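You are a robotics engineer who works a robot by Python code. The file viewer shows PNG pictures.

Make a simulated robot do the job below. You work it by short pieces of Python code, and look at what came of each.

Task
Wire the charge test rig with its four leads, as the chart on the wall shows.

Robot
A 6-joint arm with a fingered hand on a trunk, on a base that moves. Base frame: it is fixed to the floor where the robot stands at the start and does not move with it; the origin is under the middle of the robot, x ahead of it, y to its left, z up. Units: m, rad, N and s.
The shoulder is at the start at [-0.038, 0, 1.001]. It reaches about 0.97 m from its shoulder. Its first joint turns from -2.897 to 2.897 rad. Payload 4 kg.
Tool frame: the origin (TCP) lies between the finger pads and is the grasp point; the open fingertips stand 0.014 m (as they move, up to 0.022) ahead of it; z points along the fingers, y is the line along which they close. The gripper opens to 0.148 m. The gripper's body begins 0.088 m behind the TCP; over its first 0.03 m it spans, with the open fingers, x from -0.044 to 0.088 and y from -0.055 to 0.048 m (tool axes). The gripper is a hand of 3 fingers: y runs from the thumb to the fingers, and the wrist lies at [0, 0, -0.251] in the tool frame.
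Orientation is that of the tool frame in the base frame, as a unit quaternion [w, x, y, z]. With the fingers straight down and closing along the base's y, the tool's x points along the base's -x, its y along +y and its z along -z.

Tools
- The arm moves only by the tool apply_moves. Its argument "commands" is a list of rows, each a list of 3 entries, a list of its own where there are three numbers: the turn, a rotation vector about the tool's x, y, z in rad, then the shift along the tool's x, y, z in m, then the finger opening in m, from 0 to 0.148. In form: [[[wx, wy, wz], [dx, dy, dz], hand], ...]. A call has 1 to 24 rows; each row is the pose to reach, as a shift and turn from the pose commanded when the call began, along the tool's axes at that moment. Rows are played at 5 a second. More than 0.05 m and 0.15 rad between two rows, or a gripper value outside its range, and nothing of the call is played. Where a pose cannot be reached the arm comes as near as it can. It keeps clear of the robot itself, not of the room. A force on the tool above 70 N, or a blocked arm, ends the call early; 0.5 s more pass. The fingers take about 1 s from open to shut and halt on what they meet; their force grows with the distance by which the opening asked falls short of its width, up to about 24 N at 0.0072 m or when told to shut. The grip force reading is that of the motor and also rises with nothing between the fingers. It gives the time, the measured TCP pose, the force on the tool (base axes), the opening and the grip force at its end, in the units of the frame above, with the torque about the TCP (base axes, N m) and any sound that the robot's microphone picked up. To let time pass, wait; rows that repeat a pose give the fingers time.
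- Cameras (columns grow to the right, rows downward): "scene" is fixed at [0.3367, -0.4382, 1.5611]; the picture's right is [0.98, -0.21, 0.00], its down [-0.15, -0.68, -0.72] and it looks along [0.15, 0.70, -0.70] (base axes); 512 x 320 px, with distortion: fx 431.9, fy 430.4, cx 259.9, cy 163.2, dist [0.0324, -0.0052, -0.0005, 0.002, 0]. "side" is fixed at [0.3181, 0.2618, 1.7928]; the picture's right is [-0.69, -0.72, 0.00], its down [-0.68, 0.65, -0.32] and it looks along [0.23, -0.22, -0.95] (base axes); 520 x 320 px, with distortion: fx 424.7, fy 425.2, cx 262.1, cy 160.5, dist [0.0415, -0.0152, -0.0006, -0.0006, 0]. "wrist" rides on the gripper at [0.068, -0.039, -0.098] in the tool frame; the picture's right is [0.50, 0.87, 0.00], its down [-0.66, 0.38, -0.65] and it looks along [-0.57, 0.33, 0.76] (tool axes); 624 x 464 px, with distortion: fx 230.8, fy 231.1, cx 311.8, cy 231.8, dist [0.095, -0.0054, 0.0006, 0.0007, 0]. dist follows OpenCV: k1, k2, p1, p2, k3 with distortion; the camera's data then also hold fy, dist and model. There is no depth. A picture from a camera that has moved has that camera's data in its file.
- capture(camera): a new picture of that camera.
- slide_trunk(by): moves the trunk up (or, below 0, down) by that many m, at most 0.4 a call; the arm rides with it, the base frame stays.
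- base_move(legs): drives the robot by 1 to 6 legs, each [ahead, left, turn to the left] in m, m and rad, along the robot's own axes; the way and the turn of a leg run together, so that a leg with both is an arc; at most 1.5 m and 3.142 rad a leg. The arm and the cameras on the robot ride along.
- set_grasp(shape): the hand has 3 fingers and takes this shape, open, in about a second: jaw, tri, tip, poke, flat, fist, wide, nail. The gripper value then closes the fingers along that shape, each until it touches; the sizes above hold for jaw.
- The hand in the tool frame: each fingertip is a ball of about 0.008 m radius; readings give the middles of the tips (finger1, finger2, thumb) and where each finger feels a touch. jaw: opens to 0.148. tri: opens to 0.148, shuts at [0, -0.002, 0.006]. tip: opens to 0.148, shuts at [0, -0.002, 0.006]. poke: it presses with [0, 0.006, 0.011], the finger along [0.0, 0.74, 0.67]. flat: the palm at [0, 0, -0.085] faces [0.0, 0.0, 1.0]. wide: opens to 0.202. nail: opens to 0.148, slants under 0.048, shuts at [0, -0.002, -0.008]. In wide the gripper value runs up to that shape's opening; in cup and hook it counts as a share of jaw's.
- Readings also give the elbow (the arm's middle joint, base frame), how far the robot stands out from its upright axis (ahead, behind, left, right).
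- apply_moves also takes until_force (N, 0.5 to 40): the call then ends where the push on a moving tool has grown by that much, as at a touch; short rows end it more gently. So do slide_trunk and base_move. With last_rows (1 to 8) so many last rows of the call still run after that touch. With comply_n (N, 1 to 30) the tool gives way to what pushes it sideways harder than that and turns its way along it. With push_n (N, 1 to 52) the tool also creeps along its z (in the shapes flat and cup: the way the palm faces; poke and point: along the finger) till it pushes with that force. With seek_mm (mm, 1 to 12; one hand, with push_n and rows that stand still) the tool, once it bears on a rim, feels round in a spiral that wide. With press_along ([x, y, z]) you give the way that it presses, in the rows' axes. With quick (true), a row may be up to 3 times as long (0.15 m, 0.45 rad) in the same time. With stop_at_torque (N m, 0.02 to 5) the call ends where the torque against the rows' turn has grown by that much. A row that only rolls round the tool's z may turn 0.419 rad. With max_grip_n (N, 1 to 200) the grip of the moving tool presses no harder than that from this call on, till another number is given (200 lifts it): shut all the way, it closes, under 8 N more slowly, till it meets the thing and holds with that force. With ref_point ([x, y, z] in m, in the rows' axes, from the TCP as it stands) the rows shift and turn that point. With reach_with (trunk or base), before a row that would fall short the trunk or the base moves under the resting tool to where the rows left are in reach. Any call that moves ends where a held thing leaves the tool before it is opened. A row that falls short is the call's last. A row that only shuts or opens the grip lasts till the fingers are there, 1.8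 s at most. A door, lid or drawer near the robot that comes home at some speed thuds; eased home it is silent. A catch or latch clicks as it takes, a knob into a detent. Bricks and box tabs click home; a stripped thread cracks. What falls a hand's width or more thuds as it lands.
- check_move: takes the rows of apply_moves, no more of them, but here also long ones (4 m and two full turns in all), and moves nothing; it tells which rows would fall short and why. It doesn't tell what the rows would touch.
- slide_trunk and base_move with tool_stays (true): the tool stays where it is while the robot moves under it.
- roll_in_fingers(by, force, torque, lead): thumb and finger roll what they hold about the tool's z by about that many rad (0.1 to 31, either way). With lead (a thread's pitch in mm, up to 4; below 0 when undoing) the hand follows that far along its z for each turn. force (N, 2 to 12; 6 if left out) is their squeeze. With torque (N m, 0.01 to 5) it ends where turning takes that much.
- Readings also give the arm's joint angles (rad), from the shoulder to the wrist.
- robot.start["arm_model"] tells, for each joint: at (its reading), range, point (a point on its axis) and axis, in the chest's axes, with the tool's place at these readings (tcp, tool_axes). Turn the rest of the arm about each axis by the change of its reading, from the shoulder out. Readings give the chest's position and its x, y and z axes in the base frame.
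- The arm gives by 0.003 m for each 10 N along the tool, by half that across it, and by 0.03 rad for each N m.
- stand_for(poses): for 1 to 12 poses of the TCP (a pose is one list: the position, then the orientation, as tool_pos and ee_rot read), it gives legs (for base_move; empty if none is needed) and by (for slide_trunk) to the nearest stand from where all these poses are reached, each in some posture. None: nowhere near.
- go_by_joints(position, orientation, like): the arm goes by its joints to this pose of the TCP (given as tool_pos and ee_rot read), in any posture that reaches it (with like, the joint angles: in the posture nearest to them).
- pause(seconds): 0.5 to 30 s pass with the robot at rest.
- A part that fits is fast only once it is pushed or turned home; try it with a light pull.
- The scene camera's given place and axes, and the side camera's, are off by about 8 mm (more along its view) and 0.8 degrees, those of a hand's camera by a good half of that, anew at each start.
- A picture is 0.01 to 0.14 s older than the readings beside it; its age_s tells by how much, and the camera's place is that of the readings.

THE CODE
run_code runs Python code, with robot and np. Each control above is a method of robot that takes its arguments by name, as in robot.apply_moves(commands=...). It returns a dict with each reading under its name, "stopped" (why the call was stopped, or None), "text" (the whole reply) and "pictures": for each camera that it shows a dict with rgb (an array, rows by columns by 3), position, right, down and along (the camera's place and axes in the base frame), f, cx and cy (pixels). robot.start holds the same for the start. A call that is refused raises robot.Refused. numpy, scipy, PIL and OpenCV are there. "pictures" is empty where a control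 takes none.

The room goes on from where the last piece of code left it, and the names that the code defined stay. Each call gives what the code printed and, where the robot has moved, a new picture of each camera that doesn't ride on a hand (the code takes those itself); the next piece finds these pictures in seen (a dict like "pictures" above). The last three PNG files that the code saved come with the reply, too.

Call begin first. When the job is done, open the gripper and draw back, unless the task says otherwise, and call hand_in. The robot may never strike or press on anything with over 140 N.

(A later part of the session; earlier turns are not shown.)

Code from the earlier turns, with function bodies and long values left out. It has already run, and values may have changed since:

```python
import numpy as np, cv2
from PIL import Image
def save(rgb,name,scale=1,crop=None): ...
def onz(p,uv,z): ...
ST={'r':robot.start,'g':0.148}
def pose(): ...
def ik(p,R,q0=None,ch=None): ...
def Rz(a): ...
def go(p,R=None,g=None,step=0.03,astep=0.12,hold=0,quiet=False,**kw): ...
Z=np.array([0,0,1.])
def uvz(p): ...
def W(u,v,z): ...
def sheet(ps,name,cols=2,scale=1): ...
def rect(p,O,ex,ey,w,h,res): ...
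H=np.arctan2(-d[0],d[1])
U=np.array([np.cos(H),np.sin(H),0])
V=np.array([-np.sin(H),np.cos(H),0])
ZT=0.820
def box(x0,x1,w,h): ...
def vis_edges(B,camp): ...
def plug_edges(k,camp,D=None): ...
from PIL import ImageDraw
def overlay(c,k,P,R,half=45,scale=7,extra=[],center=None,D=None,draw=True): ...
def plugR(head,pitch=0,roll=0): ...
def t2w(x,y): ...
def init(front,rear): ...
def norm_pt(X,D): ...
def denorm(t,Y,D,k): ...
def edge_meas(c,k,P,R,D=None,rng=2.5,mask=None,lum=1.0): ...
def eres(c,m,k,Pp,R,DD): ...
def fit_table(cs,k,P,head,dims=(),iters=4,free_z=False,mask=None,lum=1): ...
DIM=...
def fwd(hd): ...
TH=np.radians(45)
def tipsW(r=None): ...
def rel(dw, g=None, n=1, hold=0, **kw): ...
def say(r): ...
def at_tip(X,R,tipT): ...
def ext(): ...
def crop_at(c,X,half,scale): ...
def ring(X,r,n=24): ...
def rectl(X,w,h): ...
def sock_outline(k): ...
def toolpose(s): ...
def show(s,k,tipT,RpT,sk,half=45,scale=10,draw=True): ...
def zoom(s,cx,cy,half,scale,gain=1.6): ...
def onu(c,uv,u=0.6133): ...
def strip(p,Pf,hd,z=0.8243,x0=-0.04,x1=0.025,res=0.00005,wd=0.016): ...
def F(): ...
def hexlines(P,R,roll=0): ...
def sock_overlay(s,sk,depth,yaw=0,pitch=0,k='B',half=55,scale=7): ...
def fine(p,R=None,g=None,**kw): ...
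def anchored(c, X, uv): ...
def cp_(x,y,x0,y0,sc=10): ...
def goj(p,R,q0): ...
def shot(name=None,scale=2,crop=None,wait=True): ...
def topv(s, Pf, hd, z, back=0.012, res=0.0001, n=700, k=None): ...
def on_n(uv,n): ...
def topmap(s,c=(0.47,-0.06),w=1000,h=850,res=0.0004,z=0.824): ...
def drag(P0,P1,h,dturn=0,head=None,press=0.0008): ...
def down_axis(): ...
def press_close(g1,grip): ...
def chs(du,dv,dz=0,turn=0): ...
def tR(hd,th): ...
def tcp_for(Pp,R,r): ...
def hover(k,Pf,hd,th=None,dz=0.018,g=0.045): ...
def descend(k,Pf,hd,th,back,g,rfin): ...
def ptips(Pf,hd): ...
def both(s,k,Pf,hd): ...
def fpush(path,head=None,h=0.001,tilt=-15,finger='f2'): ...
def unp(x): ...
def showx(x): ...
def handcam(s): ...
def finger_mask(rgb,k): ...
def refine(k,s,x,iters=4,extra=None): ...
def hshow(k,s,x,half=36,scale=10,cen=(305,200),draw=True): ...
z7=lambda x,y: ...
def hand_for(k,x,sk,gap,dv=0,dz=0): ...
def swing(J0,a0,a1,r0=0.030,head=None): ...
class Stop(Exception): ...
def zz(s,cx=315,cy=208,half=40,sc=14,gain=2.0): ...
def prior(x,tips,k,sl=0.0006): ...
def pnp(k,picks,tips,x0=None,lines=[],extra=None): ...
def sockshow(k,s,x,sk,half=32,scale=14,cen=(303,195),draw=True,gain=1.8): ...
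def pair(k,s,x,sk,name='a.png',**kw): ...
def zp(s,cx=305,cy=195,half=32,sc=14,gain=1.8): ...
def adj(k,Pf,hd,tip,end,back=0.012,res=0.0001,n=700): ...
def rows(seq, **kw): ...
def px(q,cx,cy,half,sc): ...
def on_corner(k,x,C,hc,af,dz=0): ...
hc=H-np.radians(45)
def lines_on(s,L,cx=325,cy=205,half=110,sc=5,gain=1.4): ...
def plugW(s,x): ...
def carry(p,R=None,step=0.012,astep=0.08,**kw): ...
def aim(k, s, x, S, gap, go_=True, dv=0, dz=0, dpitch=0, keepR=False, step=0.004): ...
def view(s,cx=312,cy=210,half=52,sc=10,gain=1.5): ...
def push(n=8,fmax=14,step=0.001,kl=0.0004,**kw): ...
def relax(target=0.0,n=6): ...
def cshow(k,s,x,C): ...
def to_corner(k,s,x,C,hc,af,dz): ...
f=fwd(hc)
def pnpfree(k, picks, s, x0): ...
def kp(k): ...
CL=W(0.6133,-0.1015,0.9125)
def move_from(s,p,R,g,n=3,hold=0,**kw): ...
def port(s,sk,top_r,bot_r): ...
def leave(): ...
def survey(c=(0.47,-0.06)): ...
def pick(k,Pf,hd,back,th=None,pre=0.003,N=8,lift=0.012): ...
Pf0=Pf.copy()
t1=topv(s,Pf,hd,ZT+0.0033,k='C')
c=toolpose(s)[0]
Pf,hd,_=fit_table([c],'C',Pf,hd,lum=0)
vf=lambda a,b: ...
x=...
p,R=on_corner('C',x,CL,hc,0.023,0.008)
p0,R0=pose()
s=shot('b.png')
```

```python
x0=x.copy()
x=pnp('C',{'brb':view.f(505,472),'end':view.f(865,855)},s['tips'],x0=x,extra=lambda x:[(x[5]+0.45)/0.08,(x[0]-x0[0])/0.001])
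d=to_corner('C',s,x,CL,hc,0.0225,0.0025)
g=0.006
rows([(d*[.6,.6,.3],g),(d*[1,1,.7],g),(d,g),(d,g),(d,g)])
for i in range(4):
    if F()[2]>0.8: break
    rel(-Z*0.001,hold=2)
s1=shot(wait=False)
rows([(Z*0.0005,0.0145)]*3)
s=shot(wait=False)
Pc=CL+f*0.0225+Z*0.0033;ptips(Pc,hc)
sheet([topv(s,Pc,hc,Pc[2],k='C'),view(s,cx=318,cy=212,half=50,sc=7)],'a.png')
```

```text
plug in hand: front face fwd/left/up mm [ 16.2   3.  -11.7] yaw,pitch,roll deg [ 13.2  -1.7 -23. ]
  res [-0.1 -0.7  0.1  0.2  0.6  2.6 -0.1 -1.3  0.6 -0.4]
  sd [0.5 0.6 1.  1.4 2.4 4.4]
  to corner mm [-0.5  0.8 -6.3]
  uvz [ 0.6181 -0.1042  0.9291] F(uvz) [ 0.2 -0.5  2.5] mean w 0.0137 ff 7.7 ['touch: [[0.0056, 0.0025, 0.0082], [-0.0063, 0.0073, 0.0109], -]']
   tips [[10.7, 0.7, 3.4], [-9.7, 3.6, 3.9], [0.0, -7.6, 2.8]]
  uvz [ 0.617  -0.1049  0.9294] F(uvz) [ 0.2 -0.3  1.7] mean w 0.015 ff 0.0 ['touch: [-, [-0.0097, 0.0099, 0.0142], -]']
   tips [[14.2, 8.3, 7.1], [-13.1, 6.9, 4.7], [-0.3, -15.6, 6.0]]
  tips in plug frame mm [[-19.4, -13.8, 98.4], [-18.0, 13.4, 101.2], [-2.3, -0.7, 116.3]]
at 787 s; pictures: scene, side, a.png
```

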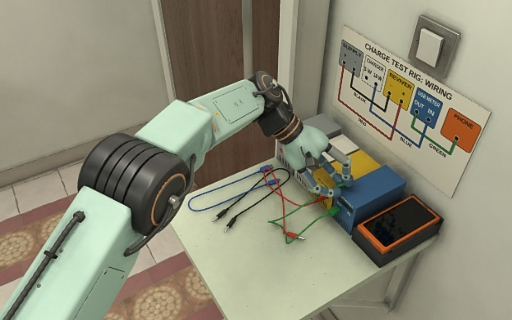

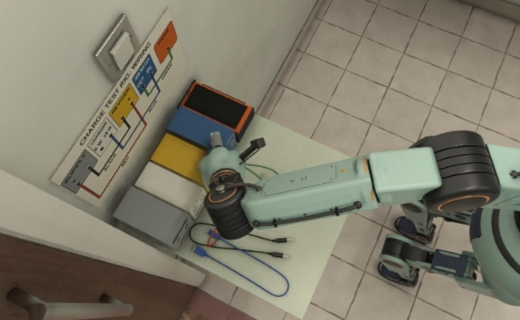

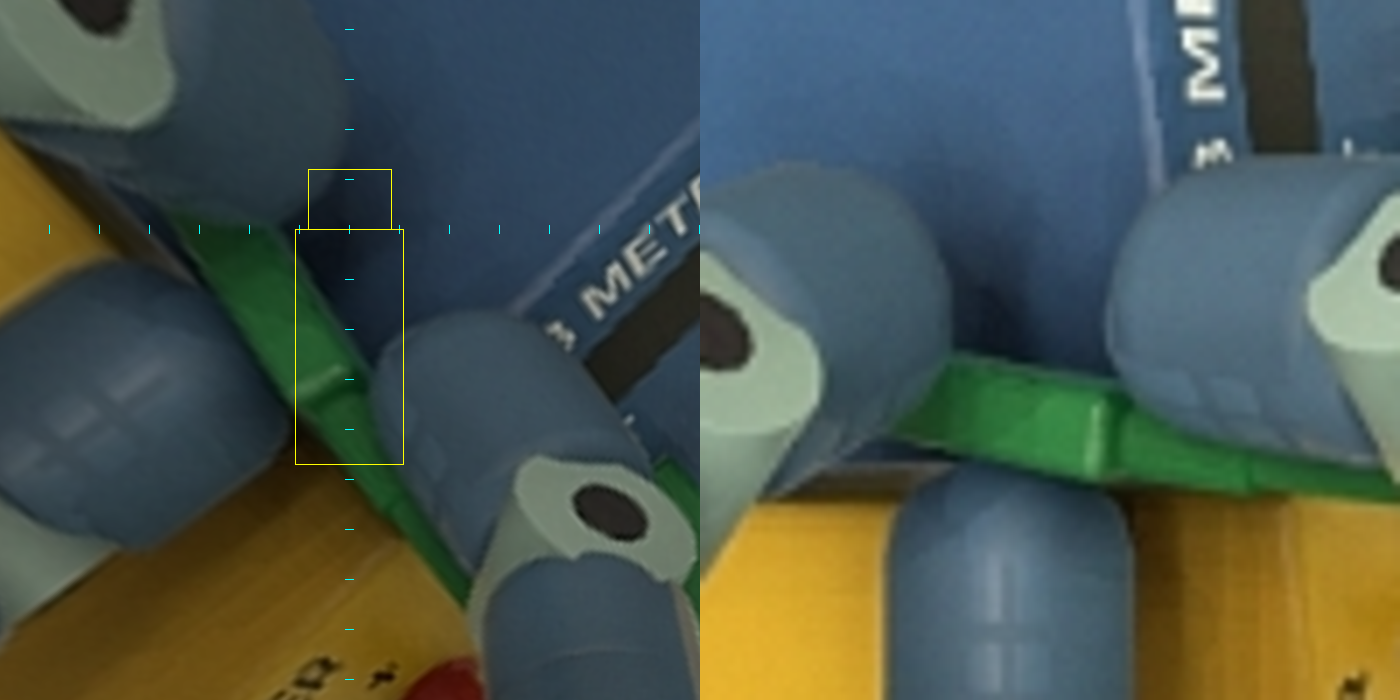

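```python
s=shot('b.png');say(ST['r'])
E=ext()
sheet([view(s,cx=318,cy=215,half=45,sc=10,gain=1.9),crop_at(E[0],CL,45,10)],'a.png')
```

```text
uvz [ 0.6169 -0.1047  0.9294] F(uvz) [-0.2  0.  -0. ] mean w 0.015 ff 0.0 []
crop origin 290 144 scale 10
at 788 s; pictures: scene, side, b.png, a.png
```

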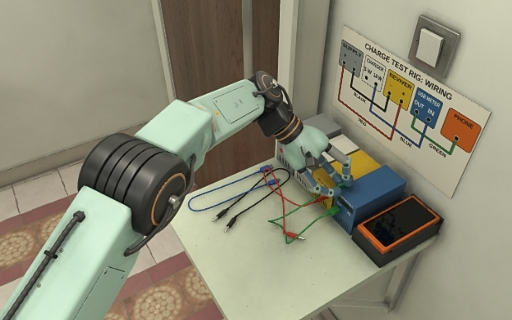

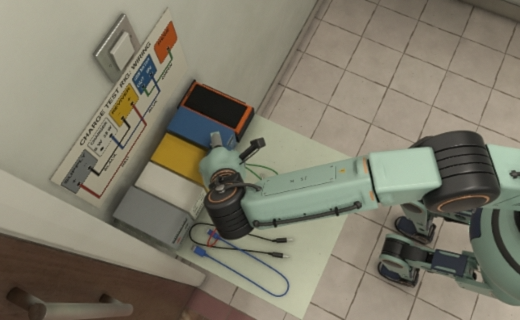

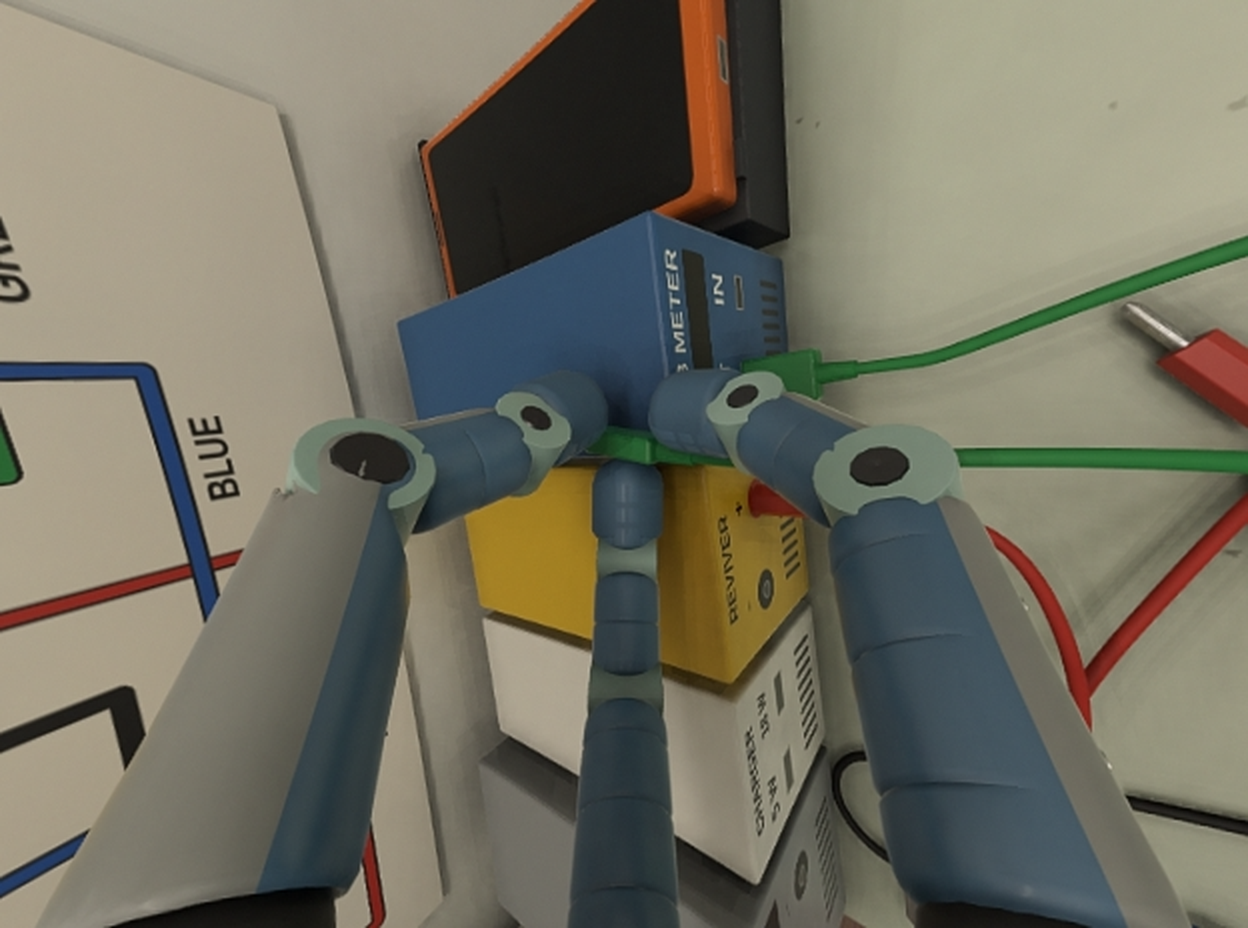

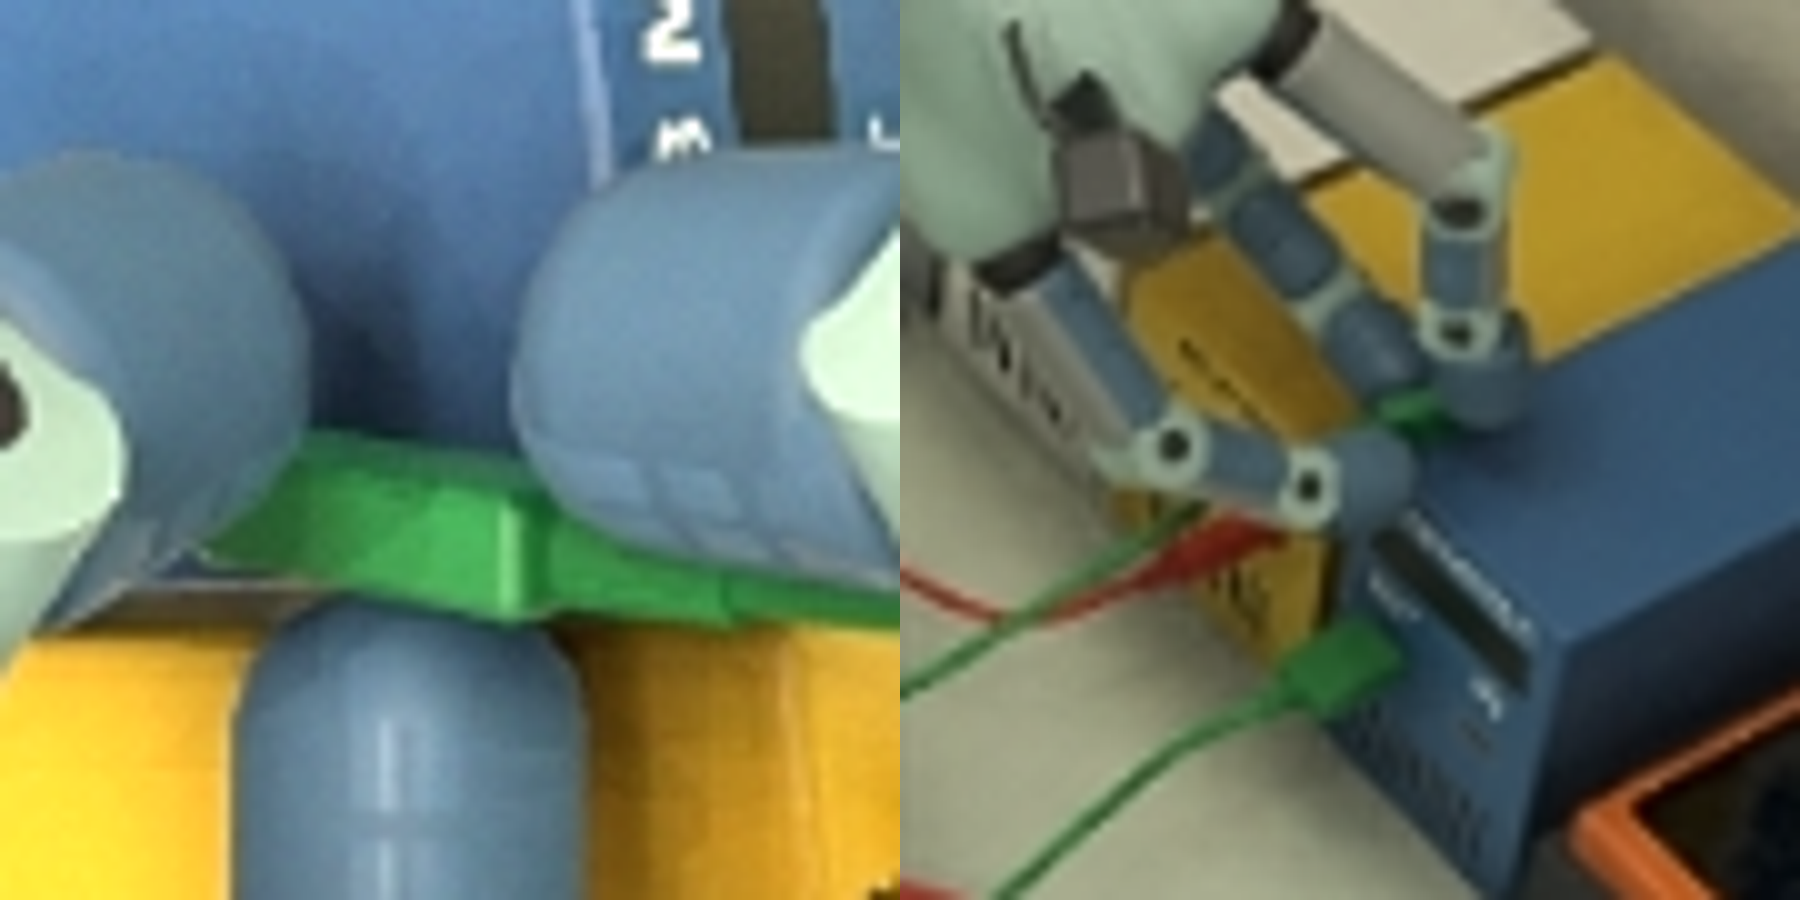

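```python
c=toolpose(s)[0];vf=lambda a,b:px((a,b),318,215,45,10)
for nm,q,z in [('rear right top',(507,500),0.9233),('rear left top',(510,618),0.9233),('left top fwd',(212,556),0.9233),('right top fwd',(295,470),0.9233),('right bottom',(310,430),0.9125),('right bottom rear',(520,462),0.9125),('end',(728,598),0.918),('box left edge',(150,583),0.9125),('box front edge',(600,180),0.9125)]:
    print(nm,uvz(onz(c,vf(*q),z)))
print([uvz(t) for t in tipsW()])
```

```text
rear right top [ 0.6151 -0.1078  0.9233]
rear left top [ 0.6159 -0.1015  0.9233]
left top fwd [ 0.637  -0.1056  0.9233]
right top fwd [ 0.6296 -0.1102  0.9233]
right bottom [ 0.6376 -0.1117  0.9125]
right bottom rear [ 0.6219 -0.1087  0.9125]
end [ 0.6058 -0.1013  0.918 ]
box left edge [ 0.6536 -0.1026  0.9125]
box front edge [ 0.6142 -0.1237  0.9125]
[array([ 0.6061, -0.1123,  0.9198]), array([ 0.6264, -0.0949,  0.9203]), array([ 0.627 , -0.1161,  0.9363])]
at 788 s; pictures: none, as the robot has not moved
```

```python
rows([(Z*0.0025+V*0.001,0.018),(Z*0.005+V*0.0015,0.018),(Z*0.005+V*0.0015,0.018)])
s1=shot(wait=False)
rel(-V*0.009,n=5,hold=1)
s2=shot(wait=False)
rel(Z*0.008,g=0.03,n=2,hold=2)
s=shot(wait=False)
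sheet([view(s1,cx=318,cy=215,half=50,sc=6),view(s2,cx=318,cy=215,half=50,sc=6),view(s,cx=318,cy=215,half=50,sc=6),topv(s,Pc,hc,Pc[2],k='C',n=600)],'a.png')
```

```text
uvz [ 0.6179 -0.1042  0.9342] F(uvz) [-0.2 -0.  -1.4]  w 0.0183 ff 0.0 []
   tips [[15.2, 8.5, 6.5], [-13.6, 7.5, 5.5], [0.4, -17.0, 5.6]]
  uvz [ 0.6172 -0.1114  0.9343] F(uvz) [-0.  -0.1 -0.8]  w 0.0184 ff 0.1 []
  uvz [ 0.6174 -0.1116  0.9415] F(uvz) [-0.3  0.1 -0. ] mean w 0.0302 ff 0.0 []
at 791 s; pictures: scene, side, a.png
```

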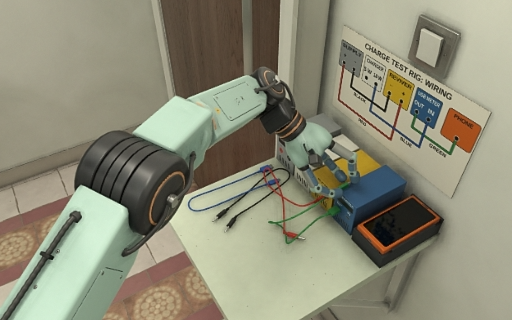

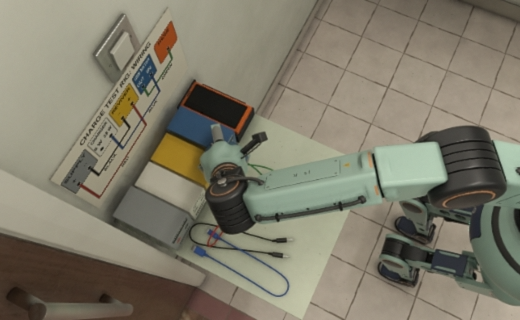

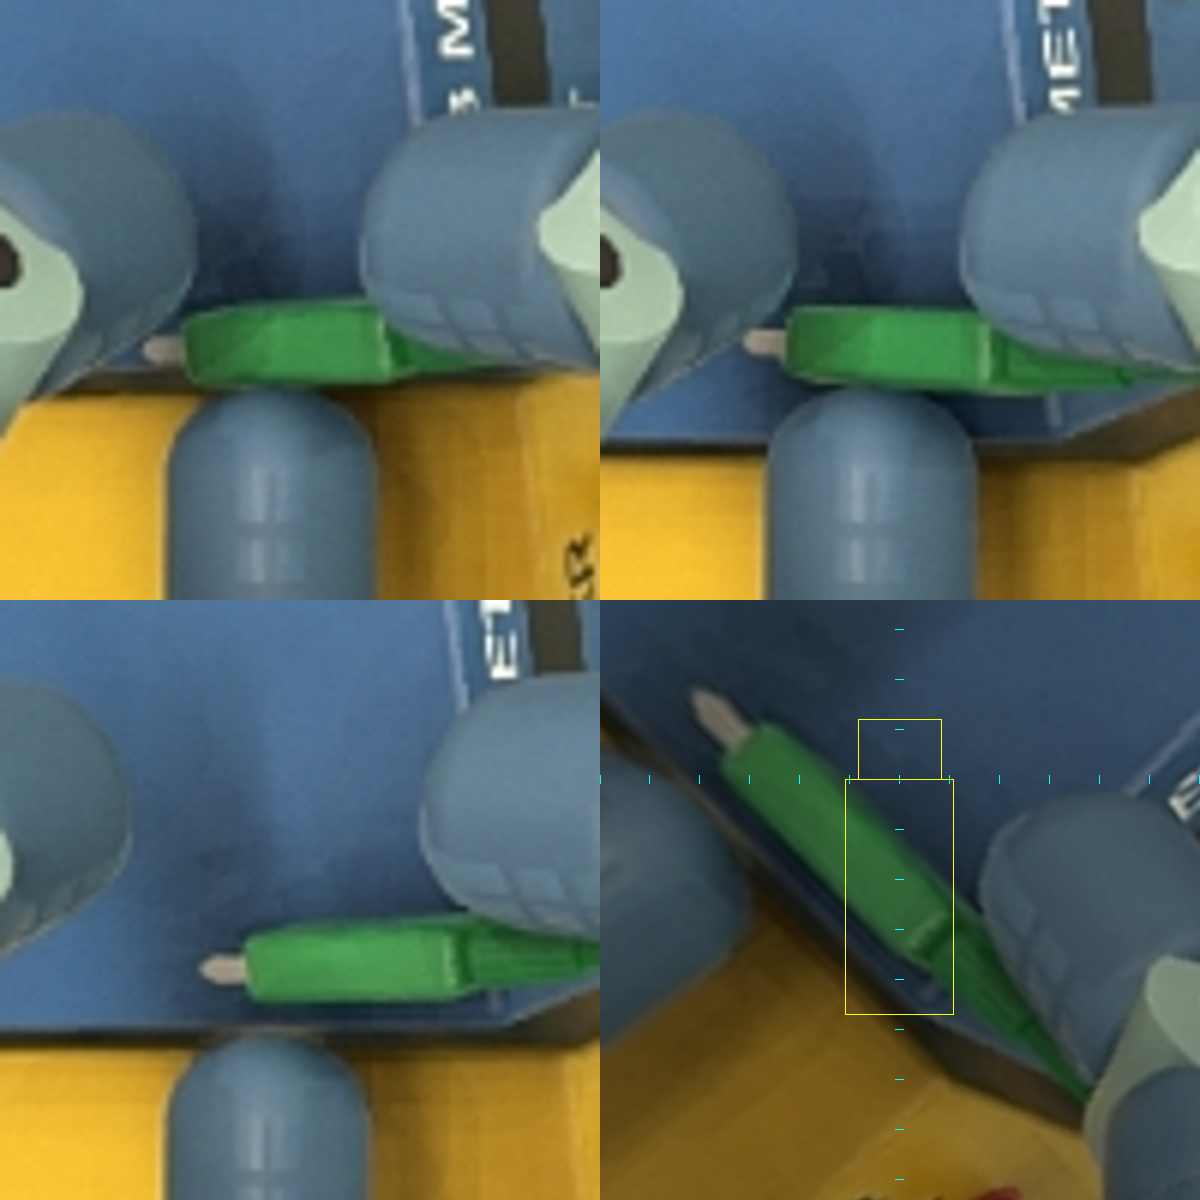

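```python
def tip_to(i,P,n=None,g=None,hold=1,**kw):
    g=ST['g'] if g is None else g
    r_=g/2+0.008;nom=[np.array([0.866*r_,0.5*r_,0.006]),np.array([-0.866*r_,0.5*r_,0.006]),np.array([0,-r_,0.006])][i]
    p,R=pose();d=P-(p+R@nom);return rel(d,g=g,n=n or max(1,int(np.linalg.norm(d)/0.004)+1),hold=hold,**kw)
tip_to(1,W(0.622,-0.092,0.932),g=0.04)
tip_to(1,W(0.622,-0.093,0.9245))
rel(-V*0.021,n=8,hold=1,until_force=3)
rel(Z*0.013+V*0.003,n=3,hold=2)
s=shot()
def boxtop(s,z=0.9233,c=(0.625,-0.118)):
    im=Image.fromarray(np.clip(rect(toolpose(s)[0],W(c[0],c[1],z),-V,-U,700,700,0.0001)*1.5,0,255).astype('u1'));d=ImageDraw.Draw(im)
    for u in np.arange(0.59,0.665,0.01):
        y=349.5-(u-c[0])/1e-4;d.text((2,y-10),'%.2f'%u,fill=(255,0,255))
        for v in np.arange(-0.18,-0.06,0.01):
            x_=349.5-(v-c[1])/1e-4;d.line([x_-4,y,x_+4,y],fill=(255,0,255));d.line([x_,y-4,x_,y+4],fill=(255,0,255));d.text((x_+2,686),'%.2f'%v,fill=(255,0,255))
    boxtop.f=lambda x_,y:W(c[0]-(y-349.5)*1e-4,c[1]-(x_-349.5)*1e-4,z)
    return np.array(im)
sheet([boxtop(s),view(s,cx=325,cy=235,half=70,sc=5)],'a.png')
```

```text
uvz [ 0.6067 -0.1115  0.9467] F(uvz) [ 0.5  0.8 -0.8]  w 0.0396 ff 0.2 []
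  uvz [ 0.6062 -0.1147  0.9384] F(uvz) [ 0.6  0.5 -0.2]  w 0.0396 ff 0.1 []
  uvz [ 0.6074 -0.135   0.9383] F(uvz) [ 0.8 -0.1  0.6]  w 0.0396 ff 0.0 []
  uvz [ 0.6076 -0.132   0.9508] F(uvz) [-0.1  0.2  0.1] mean w 0.0396 ff 0.0 []
at 797 s; pictures: scene, side, a.png
```

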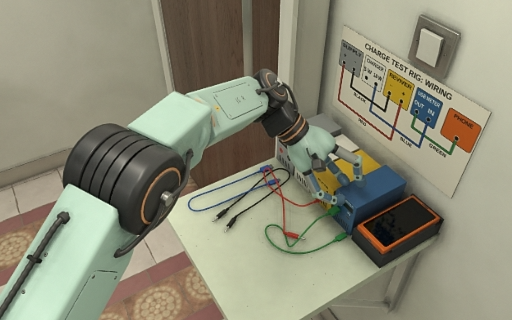

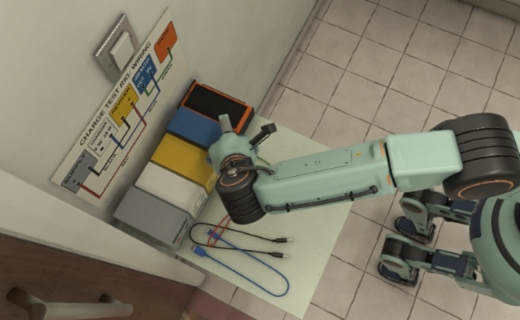

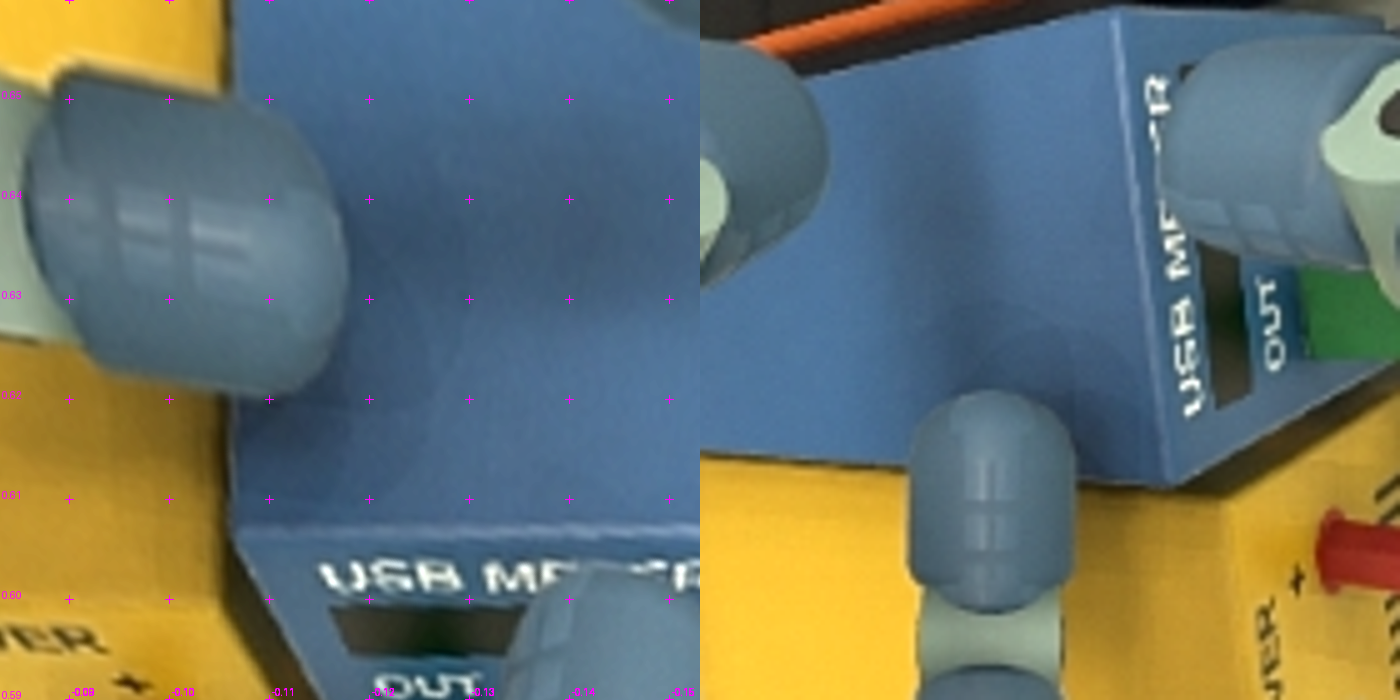

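```python
rel(Z*0.01-U*0.04,n=3)
sv=survey();save(topmap(sv,c=(0.53,-0.14),w=900,h=800,res=0.00025),'b.png')
```

```text
uvz [ 0.5663 -0.1311  0.9611] F(uvz) [-0.1 -0.6  0. ]  w 0.0396 ff 0.2 []
at 802 s; pictures: scene, side, a.png, b.png
```

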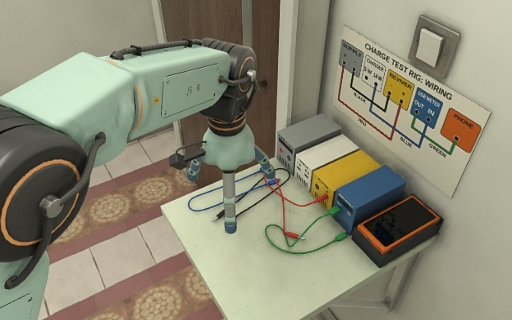

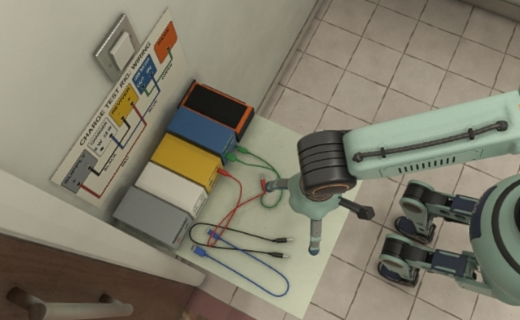

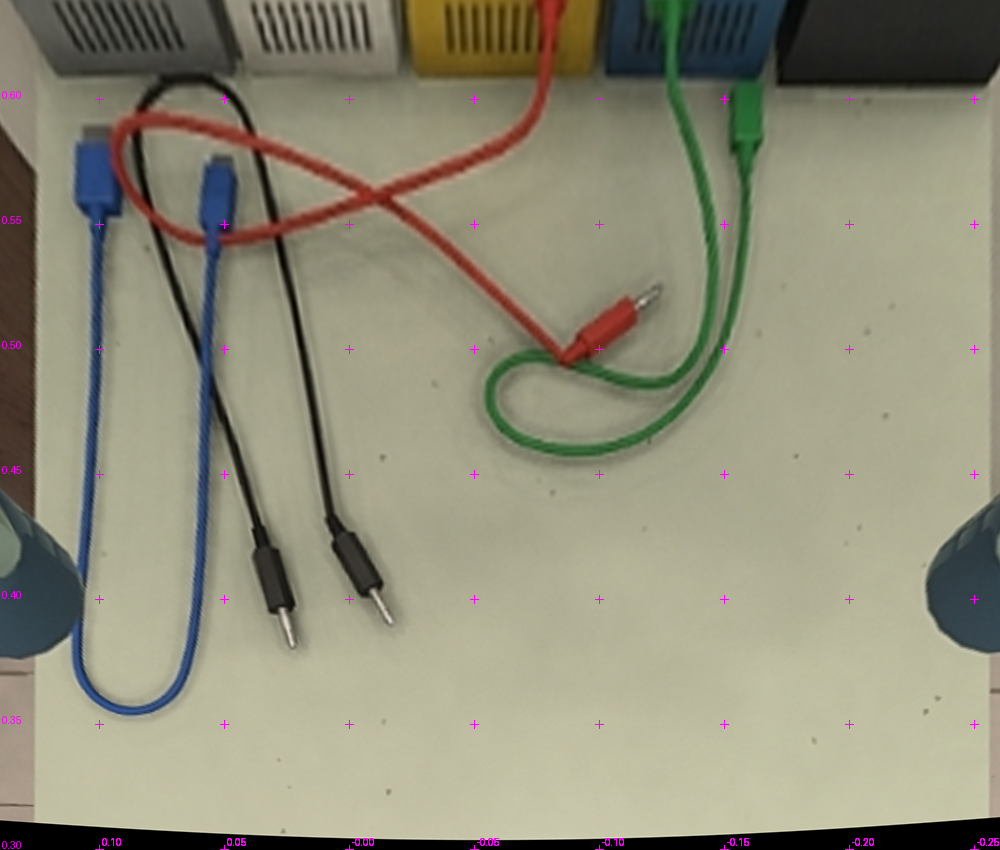

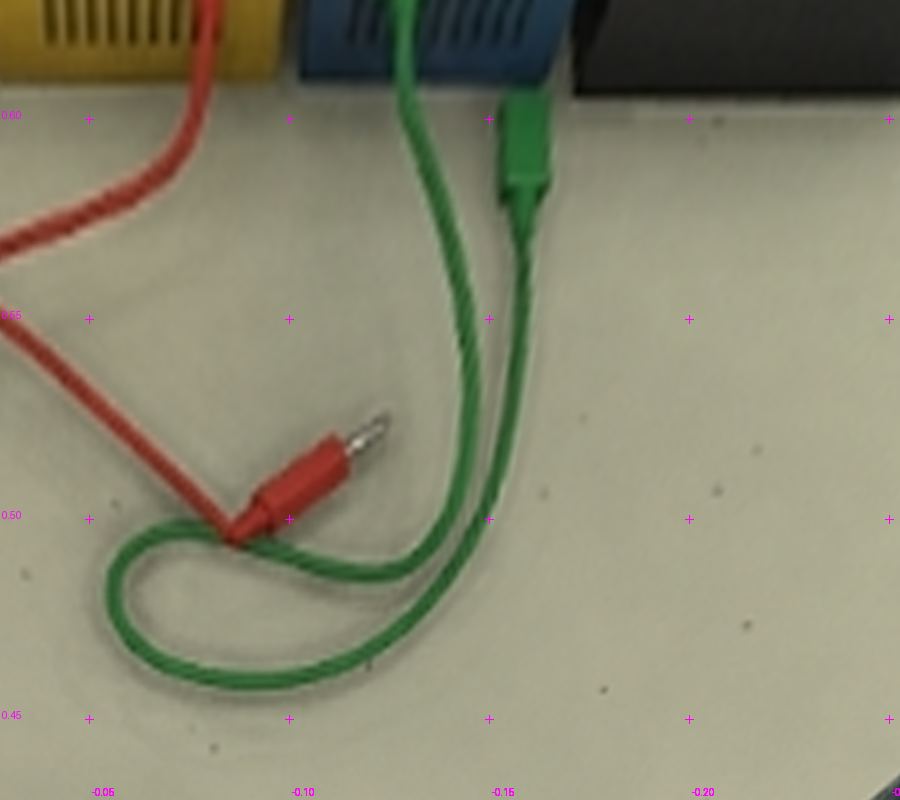

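```python
Pf=W(0.606,-0.159,ZT+0.0033);hd=H
T55=np.radians(55)
R=tR(hd-np.radians(3),T55);pin=Pf-fwd(hd)*0.028;pin[2]=ZT+0.0105;T=tcp_for(pin,R,0.015)
print(ik(T,R,np.array([-0.44,0.52,0,1.79,-1.9,0.5,-0.9])))
go(W(0.50,-0.17,0.95),tR(H-np.radians(25),np.radians(40)),g=0.024,quiet=True)
go(T+Z*0.06-V*0.012,R,quiet=True);go(T+Z*0.016-V*0.006,R,step=0.012,quiet=True,until_force=3)
s=shot('b.png');print(ST['r']['joint angles'])
Pf,hd,_=fit_table([toolpose(s)[0]],'C',Pf,hd,lum=0)
sheet(both(s,'C',Pf,hd),'a.png')
```

```text
(array([-0.3375,  0.5492,  0.    ,  1.9173, -2.4341,  0.5621, -0.4488]), 2.1649070907862147e-15)
[-0.328, 0.513, 0.0, 1.923, -2.419, 0.536, -0.473]
C uvz [ 0.6057 -0.1577  0.8233] head-H 1.2 {} n 29 med 0.16
at 810 s; pictures: scene, side, b.png, a.png
```

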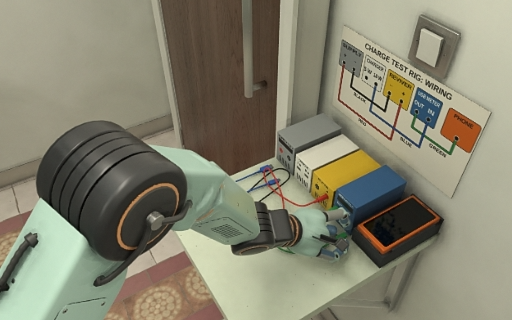

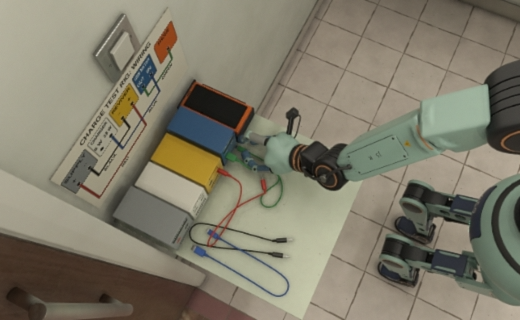

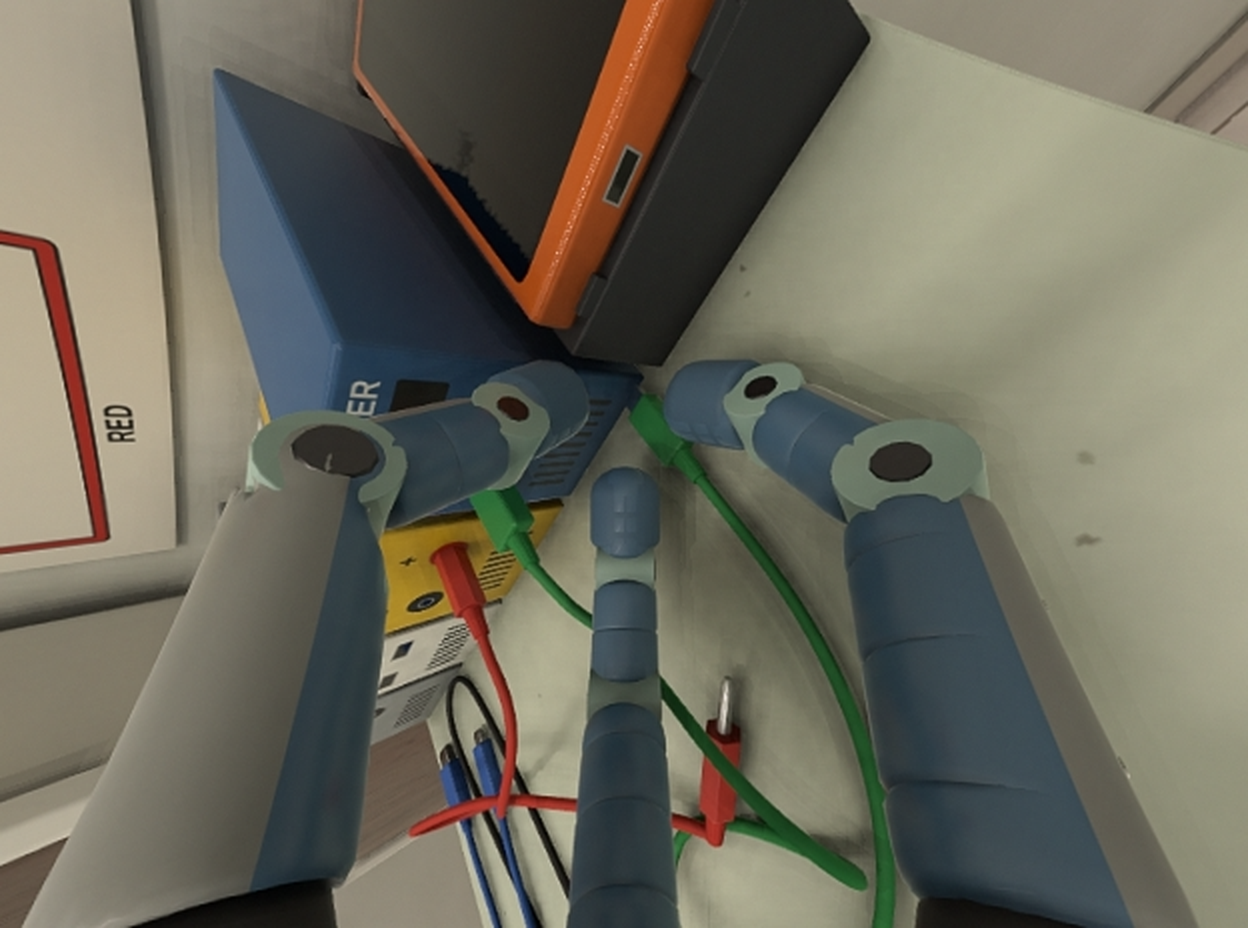

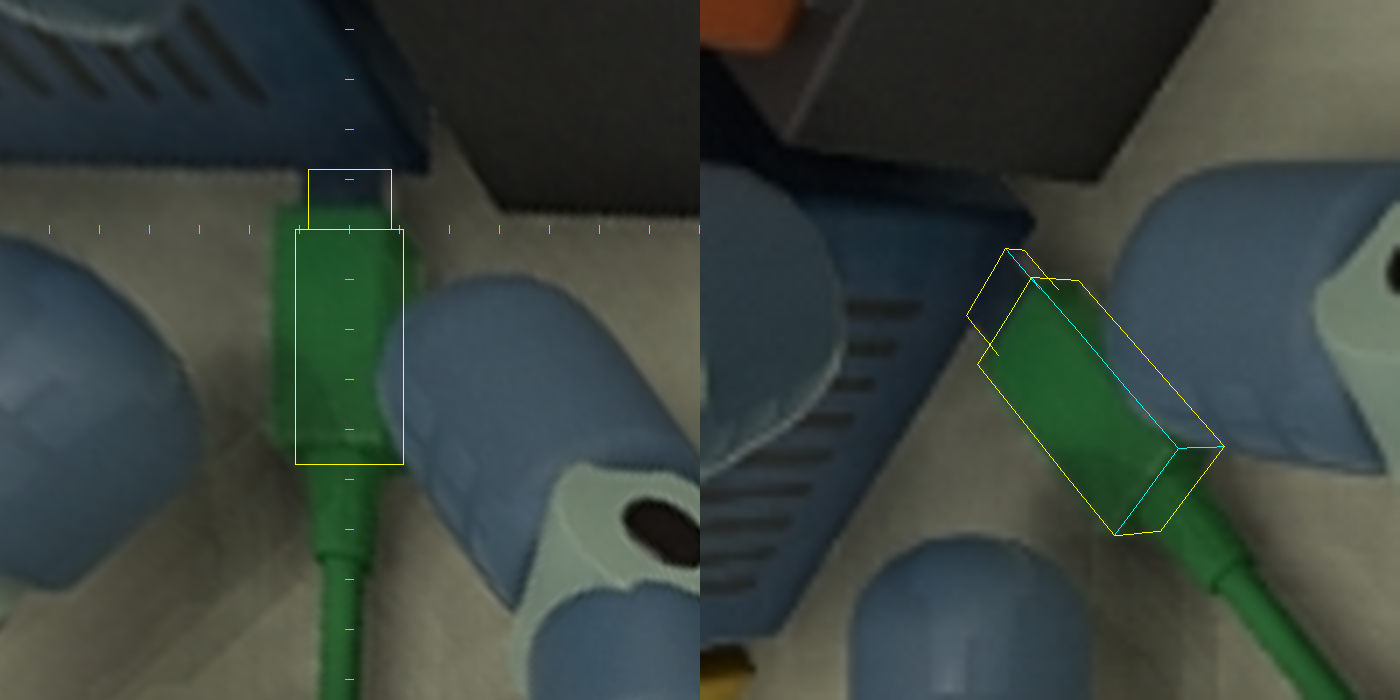

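```python
hd=H
s0=descend('C',Pf,hd,T55,0.0185,0.018,0.013)
g=0.009
rows([(-Z*0.001,0.015),(-Z*0.002,g),(-Z*0.002,g),(-Z*0.002,g)],max_grip_n=3.5);ptips(Pf,hd)
s1=shot(wait=False)
rows([(Z*0.003-U*0.001,g),(Z*0.006-U*0.004,g),(Z*0.009-U*0.009,g)])
s=shot(wait=False);sheet([view(s0,sc=6),view(s1,sc=6),view(s,sc=6)],'a.png')
```

```text
! ['touch: [[0.0168, 0.0152, 0.0111], [-0.0173, 0.0164, 0.0113], -]', "stopped in row 12: the force on the tool changed by as much as was asked; the commanded pose now lies on the row's line, as far along as the tool got"]
  uvz [ 0.5874 -0.159   0.8381] F(uvz) [ 0.6 -0.3  1.4] mean w 0.0189 ff 0.2 ['touch: [[0.0184, 0.0153, 0.0119], [-0.0185, 0.0155, 0.0113], -]']
  tips in plug frame mm [[-17.4, -16.7, 8.2], [-18.5, 13.9, 8.9], [-2.9, -1.5, 28.2]]
  uvz [ 0.5856 -0.1574  0.8373] F(uvz) [-0.8 -0.7  0.6] mean w 0.0166 ff 4.2 ['touch: [[0.006, 0.0081, 0.0059], [-0.0063, 0.008, 0.006], -]']
   tips [[12.2, 6.2, 5.3], [-11.7, 6.3, 4.5], [0.0, -12.9, 3.8]]
  tips in plug frame mm [[-19.4, -11.9, 9.2], [-20.1, 12.0, 9.5], [-9.5, 0.3, 25.6]]
  uvz [ 0.5771 -0.1581  0.8443] F(uvz) [ 1.  -0.4  0.8]  w 0.0166 ff 3.4 ['touch: [[0.0058, 0.0071, 0.0063], [-0.0057, 0.0074, 0.0058], -]']
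   tips [[12.2, 6.2, 5.3], [-12.7, 4.5, 4.6], [0.0, -12.9, 3.8]]
at 822 s; pictures: scene, side, a.png
```

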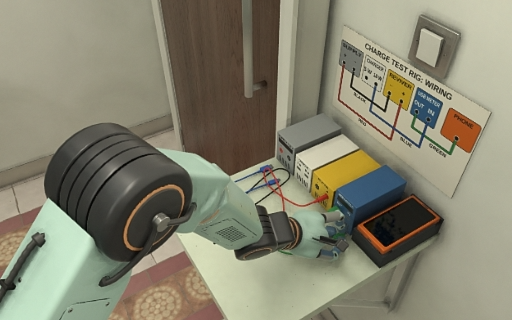

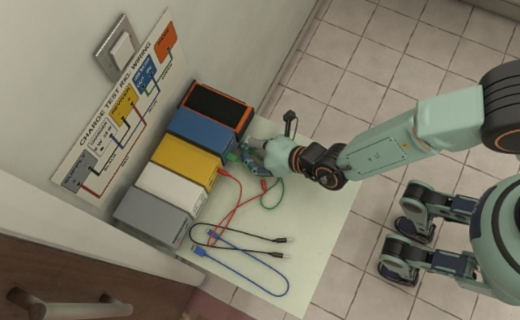

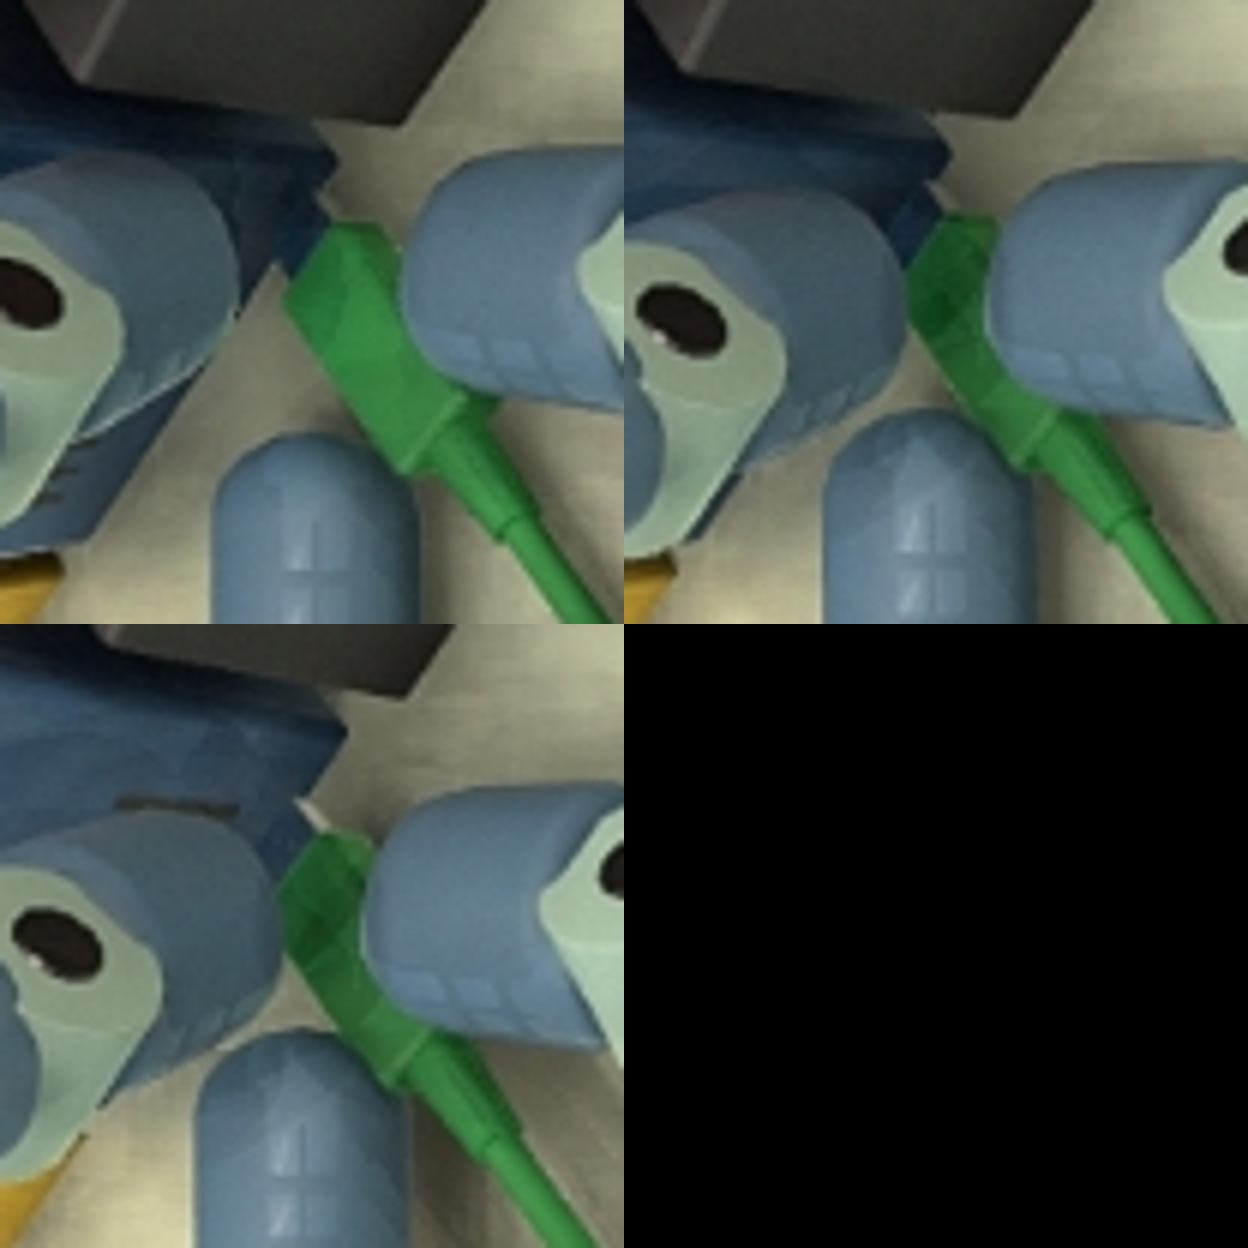

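```python
vf=lambda a,b:px((a,b),312,210,52,6)
x=pnp('C',{'sr':vf(294,177),'br':vf(317,211),'rl':vf(393,464),'end':vf(502,523)},s['tips'],x0=np.array([0.018,0,-0.013,0,-0.17,0]))
def on_corner(k,x,C,hc,af,dz=0,th=None):
    P_,R_=unp(x);R=tR(hc,TH if th is None else th)
    yaw=np.arctan2((R@R_)[1,0],(R@R_)[0,0])-hc;R=Rz(-yaw)@R
    P=C+fwd(hc)*af+Z*(DIM[k]['h']/2+dz)
    return P-R@P_,R
hc=H-np.radians(43);f=fwd(hc);l=np.cross(Z,f)
p,R=on_corner('C',x,CL,hc,0.0215,0.008,T55)
p0,R0=pose()
carry(p0-U*0.02+Z*0.03-V*0.005,step=0.012)
carry(W(0.555,-0.13,0.93),tR(H-np.radians(20),T55),step=0.015);say(ST['r'])
carry(p-f*0.04+V*0.015+Z*0.004,R,step=0.015)
carry(p+f*0.004,R,step=0.012)
carry(p,R,step=0.008)
s=shot('b.png');say(ST['r'])
save(cshow('C',s,x,CL),'a.png')
```

```text
plug in hand: front face fwd/left/up mm [ 17.6  -0.  -16.3] yaw,pitch,roll deg [ -0.5 -10.   -5.6]
  res [ 0.3 -0.6 -0.1  0.2 -0.5  1.2  0.3 -0.9  0.2 -0.1 -0.4 -0.3]
  sd [0.4 0.5 0.8 1.2 2.  5.8]
  uvz [ 0.5548 -0.1306  0.9307] F(uvz) [-0.2 -0.3  0.5]  w 0.0164 ff 3.7 ['heard: thud']
  uvz [ 0.6157 -0.1016  0.9384] F(uvz) [-0.   0.2  0.1] mean w 0.0084 ff 0.1 []
  corner in plug frame [-22.5   0.7 -12.5] pitch/roll [ 0.  -5.3]
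at 831 s; pictures: scene, side, b.png, a.png
```

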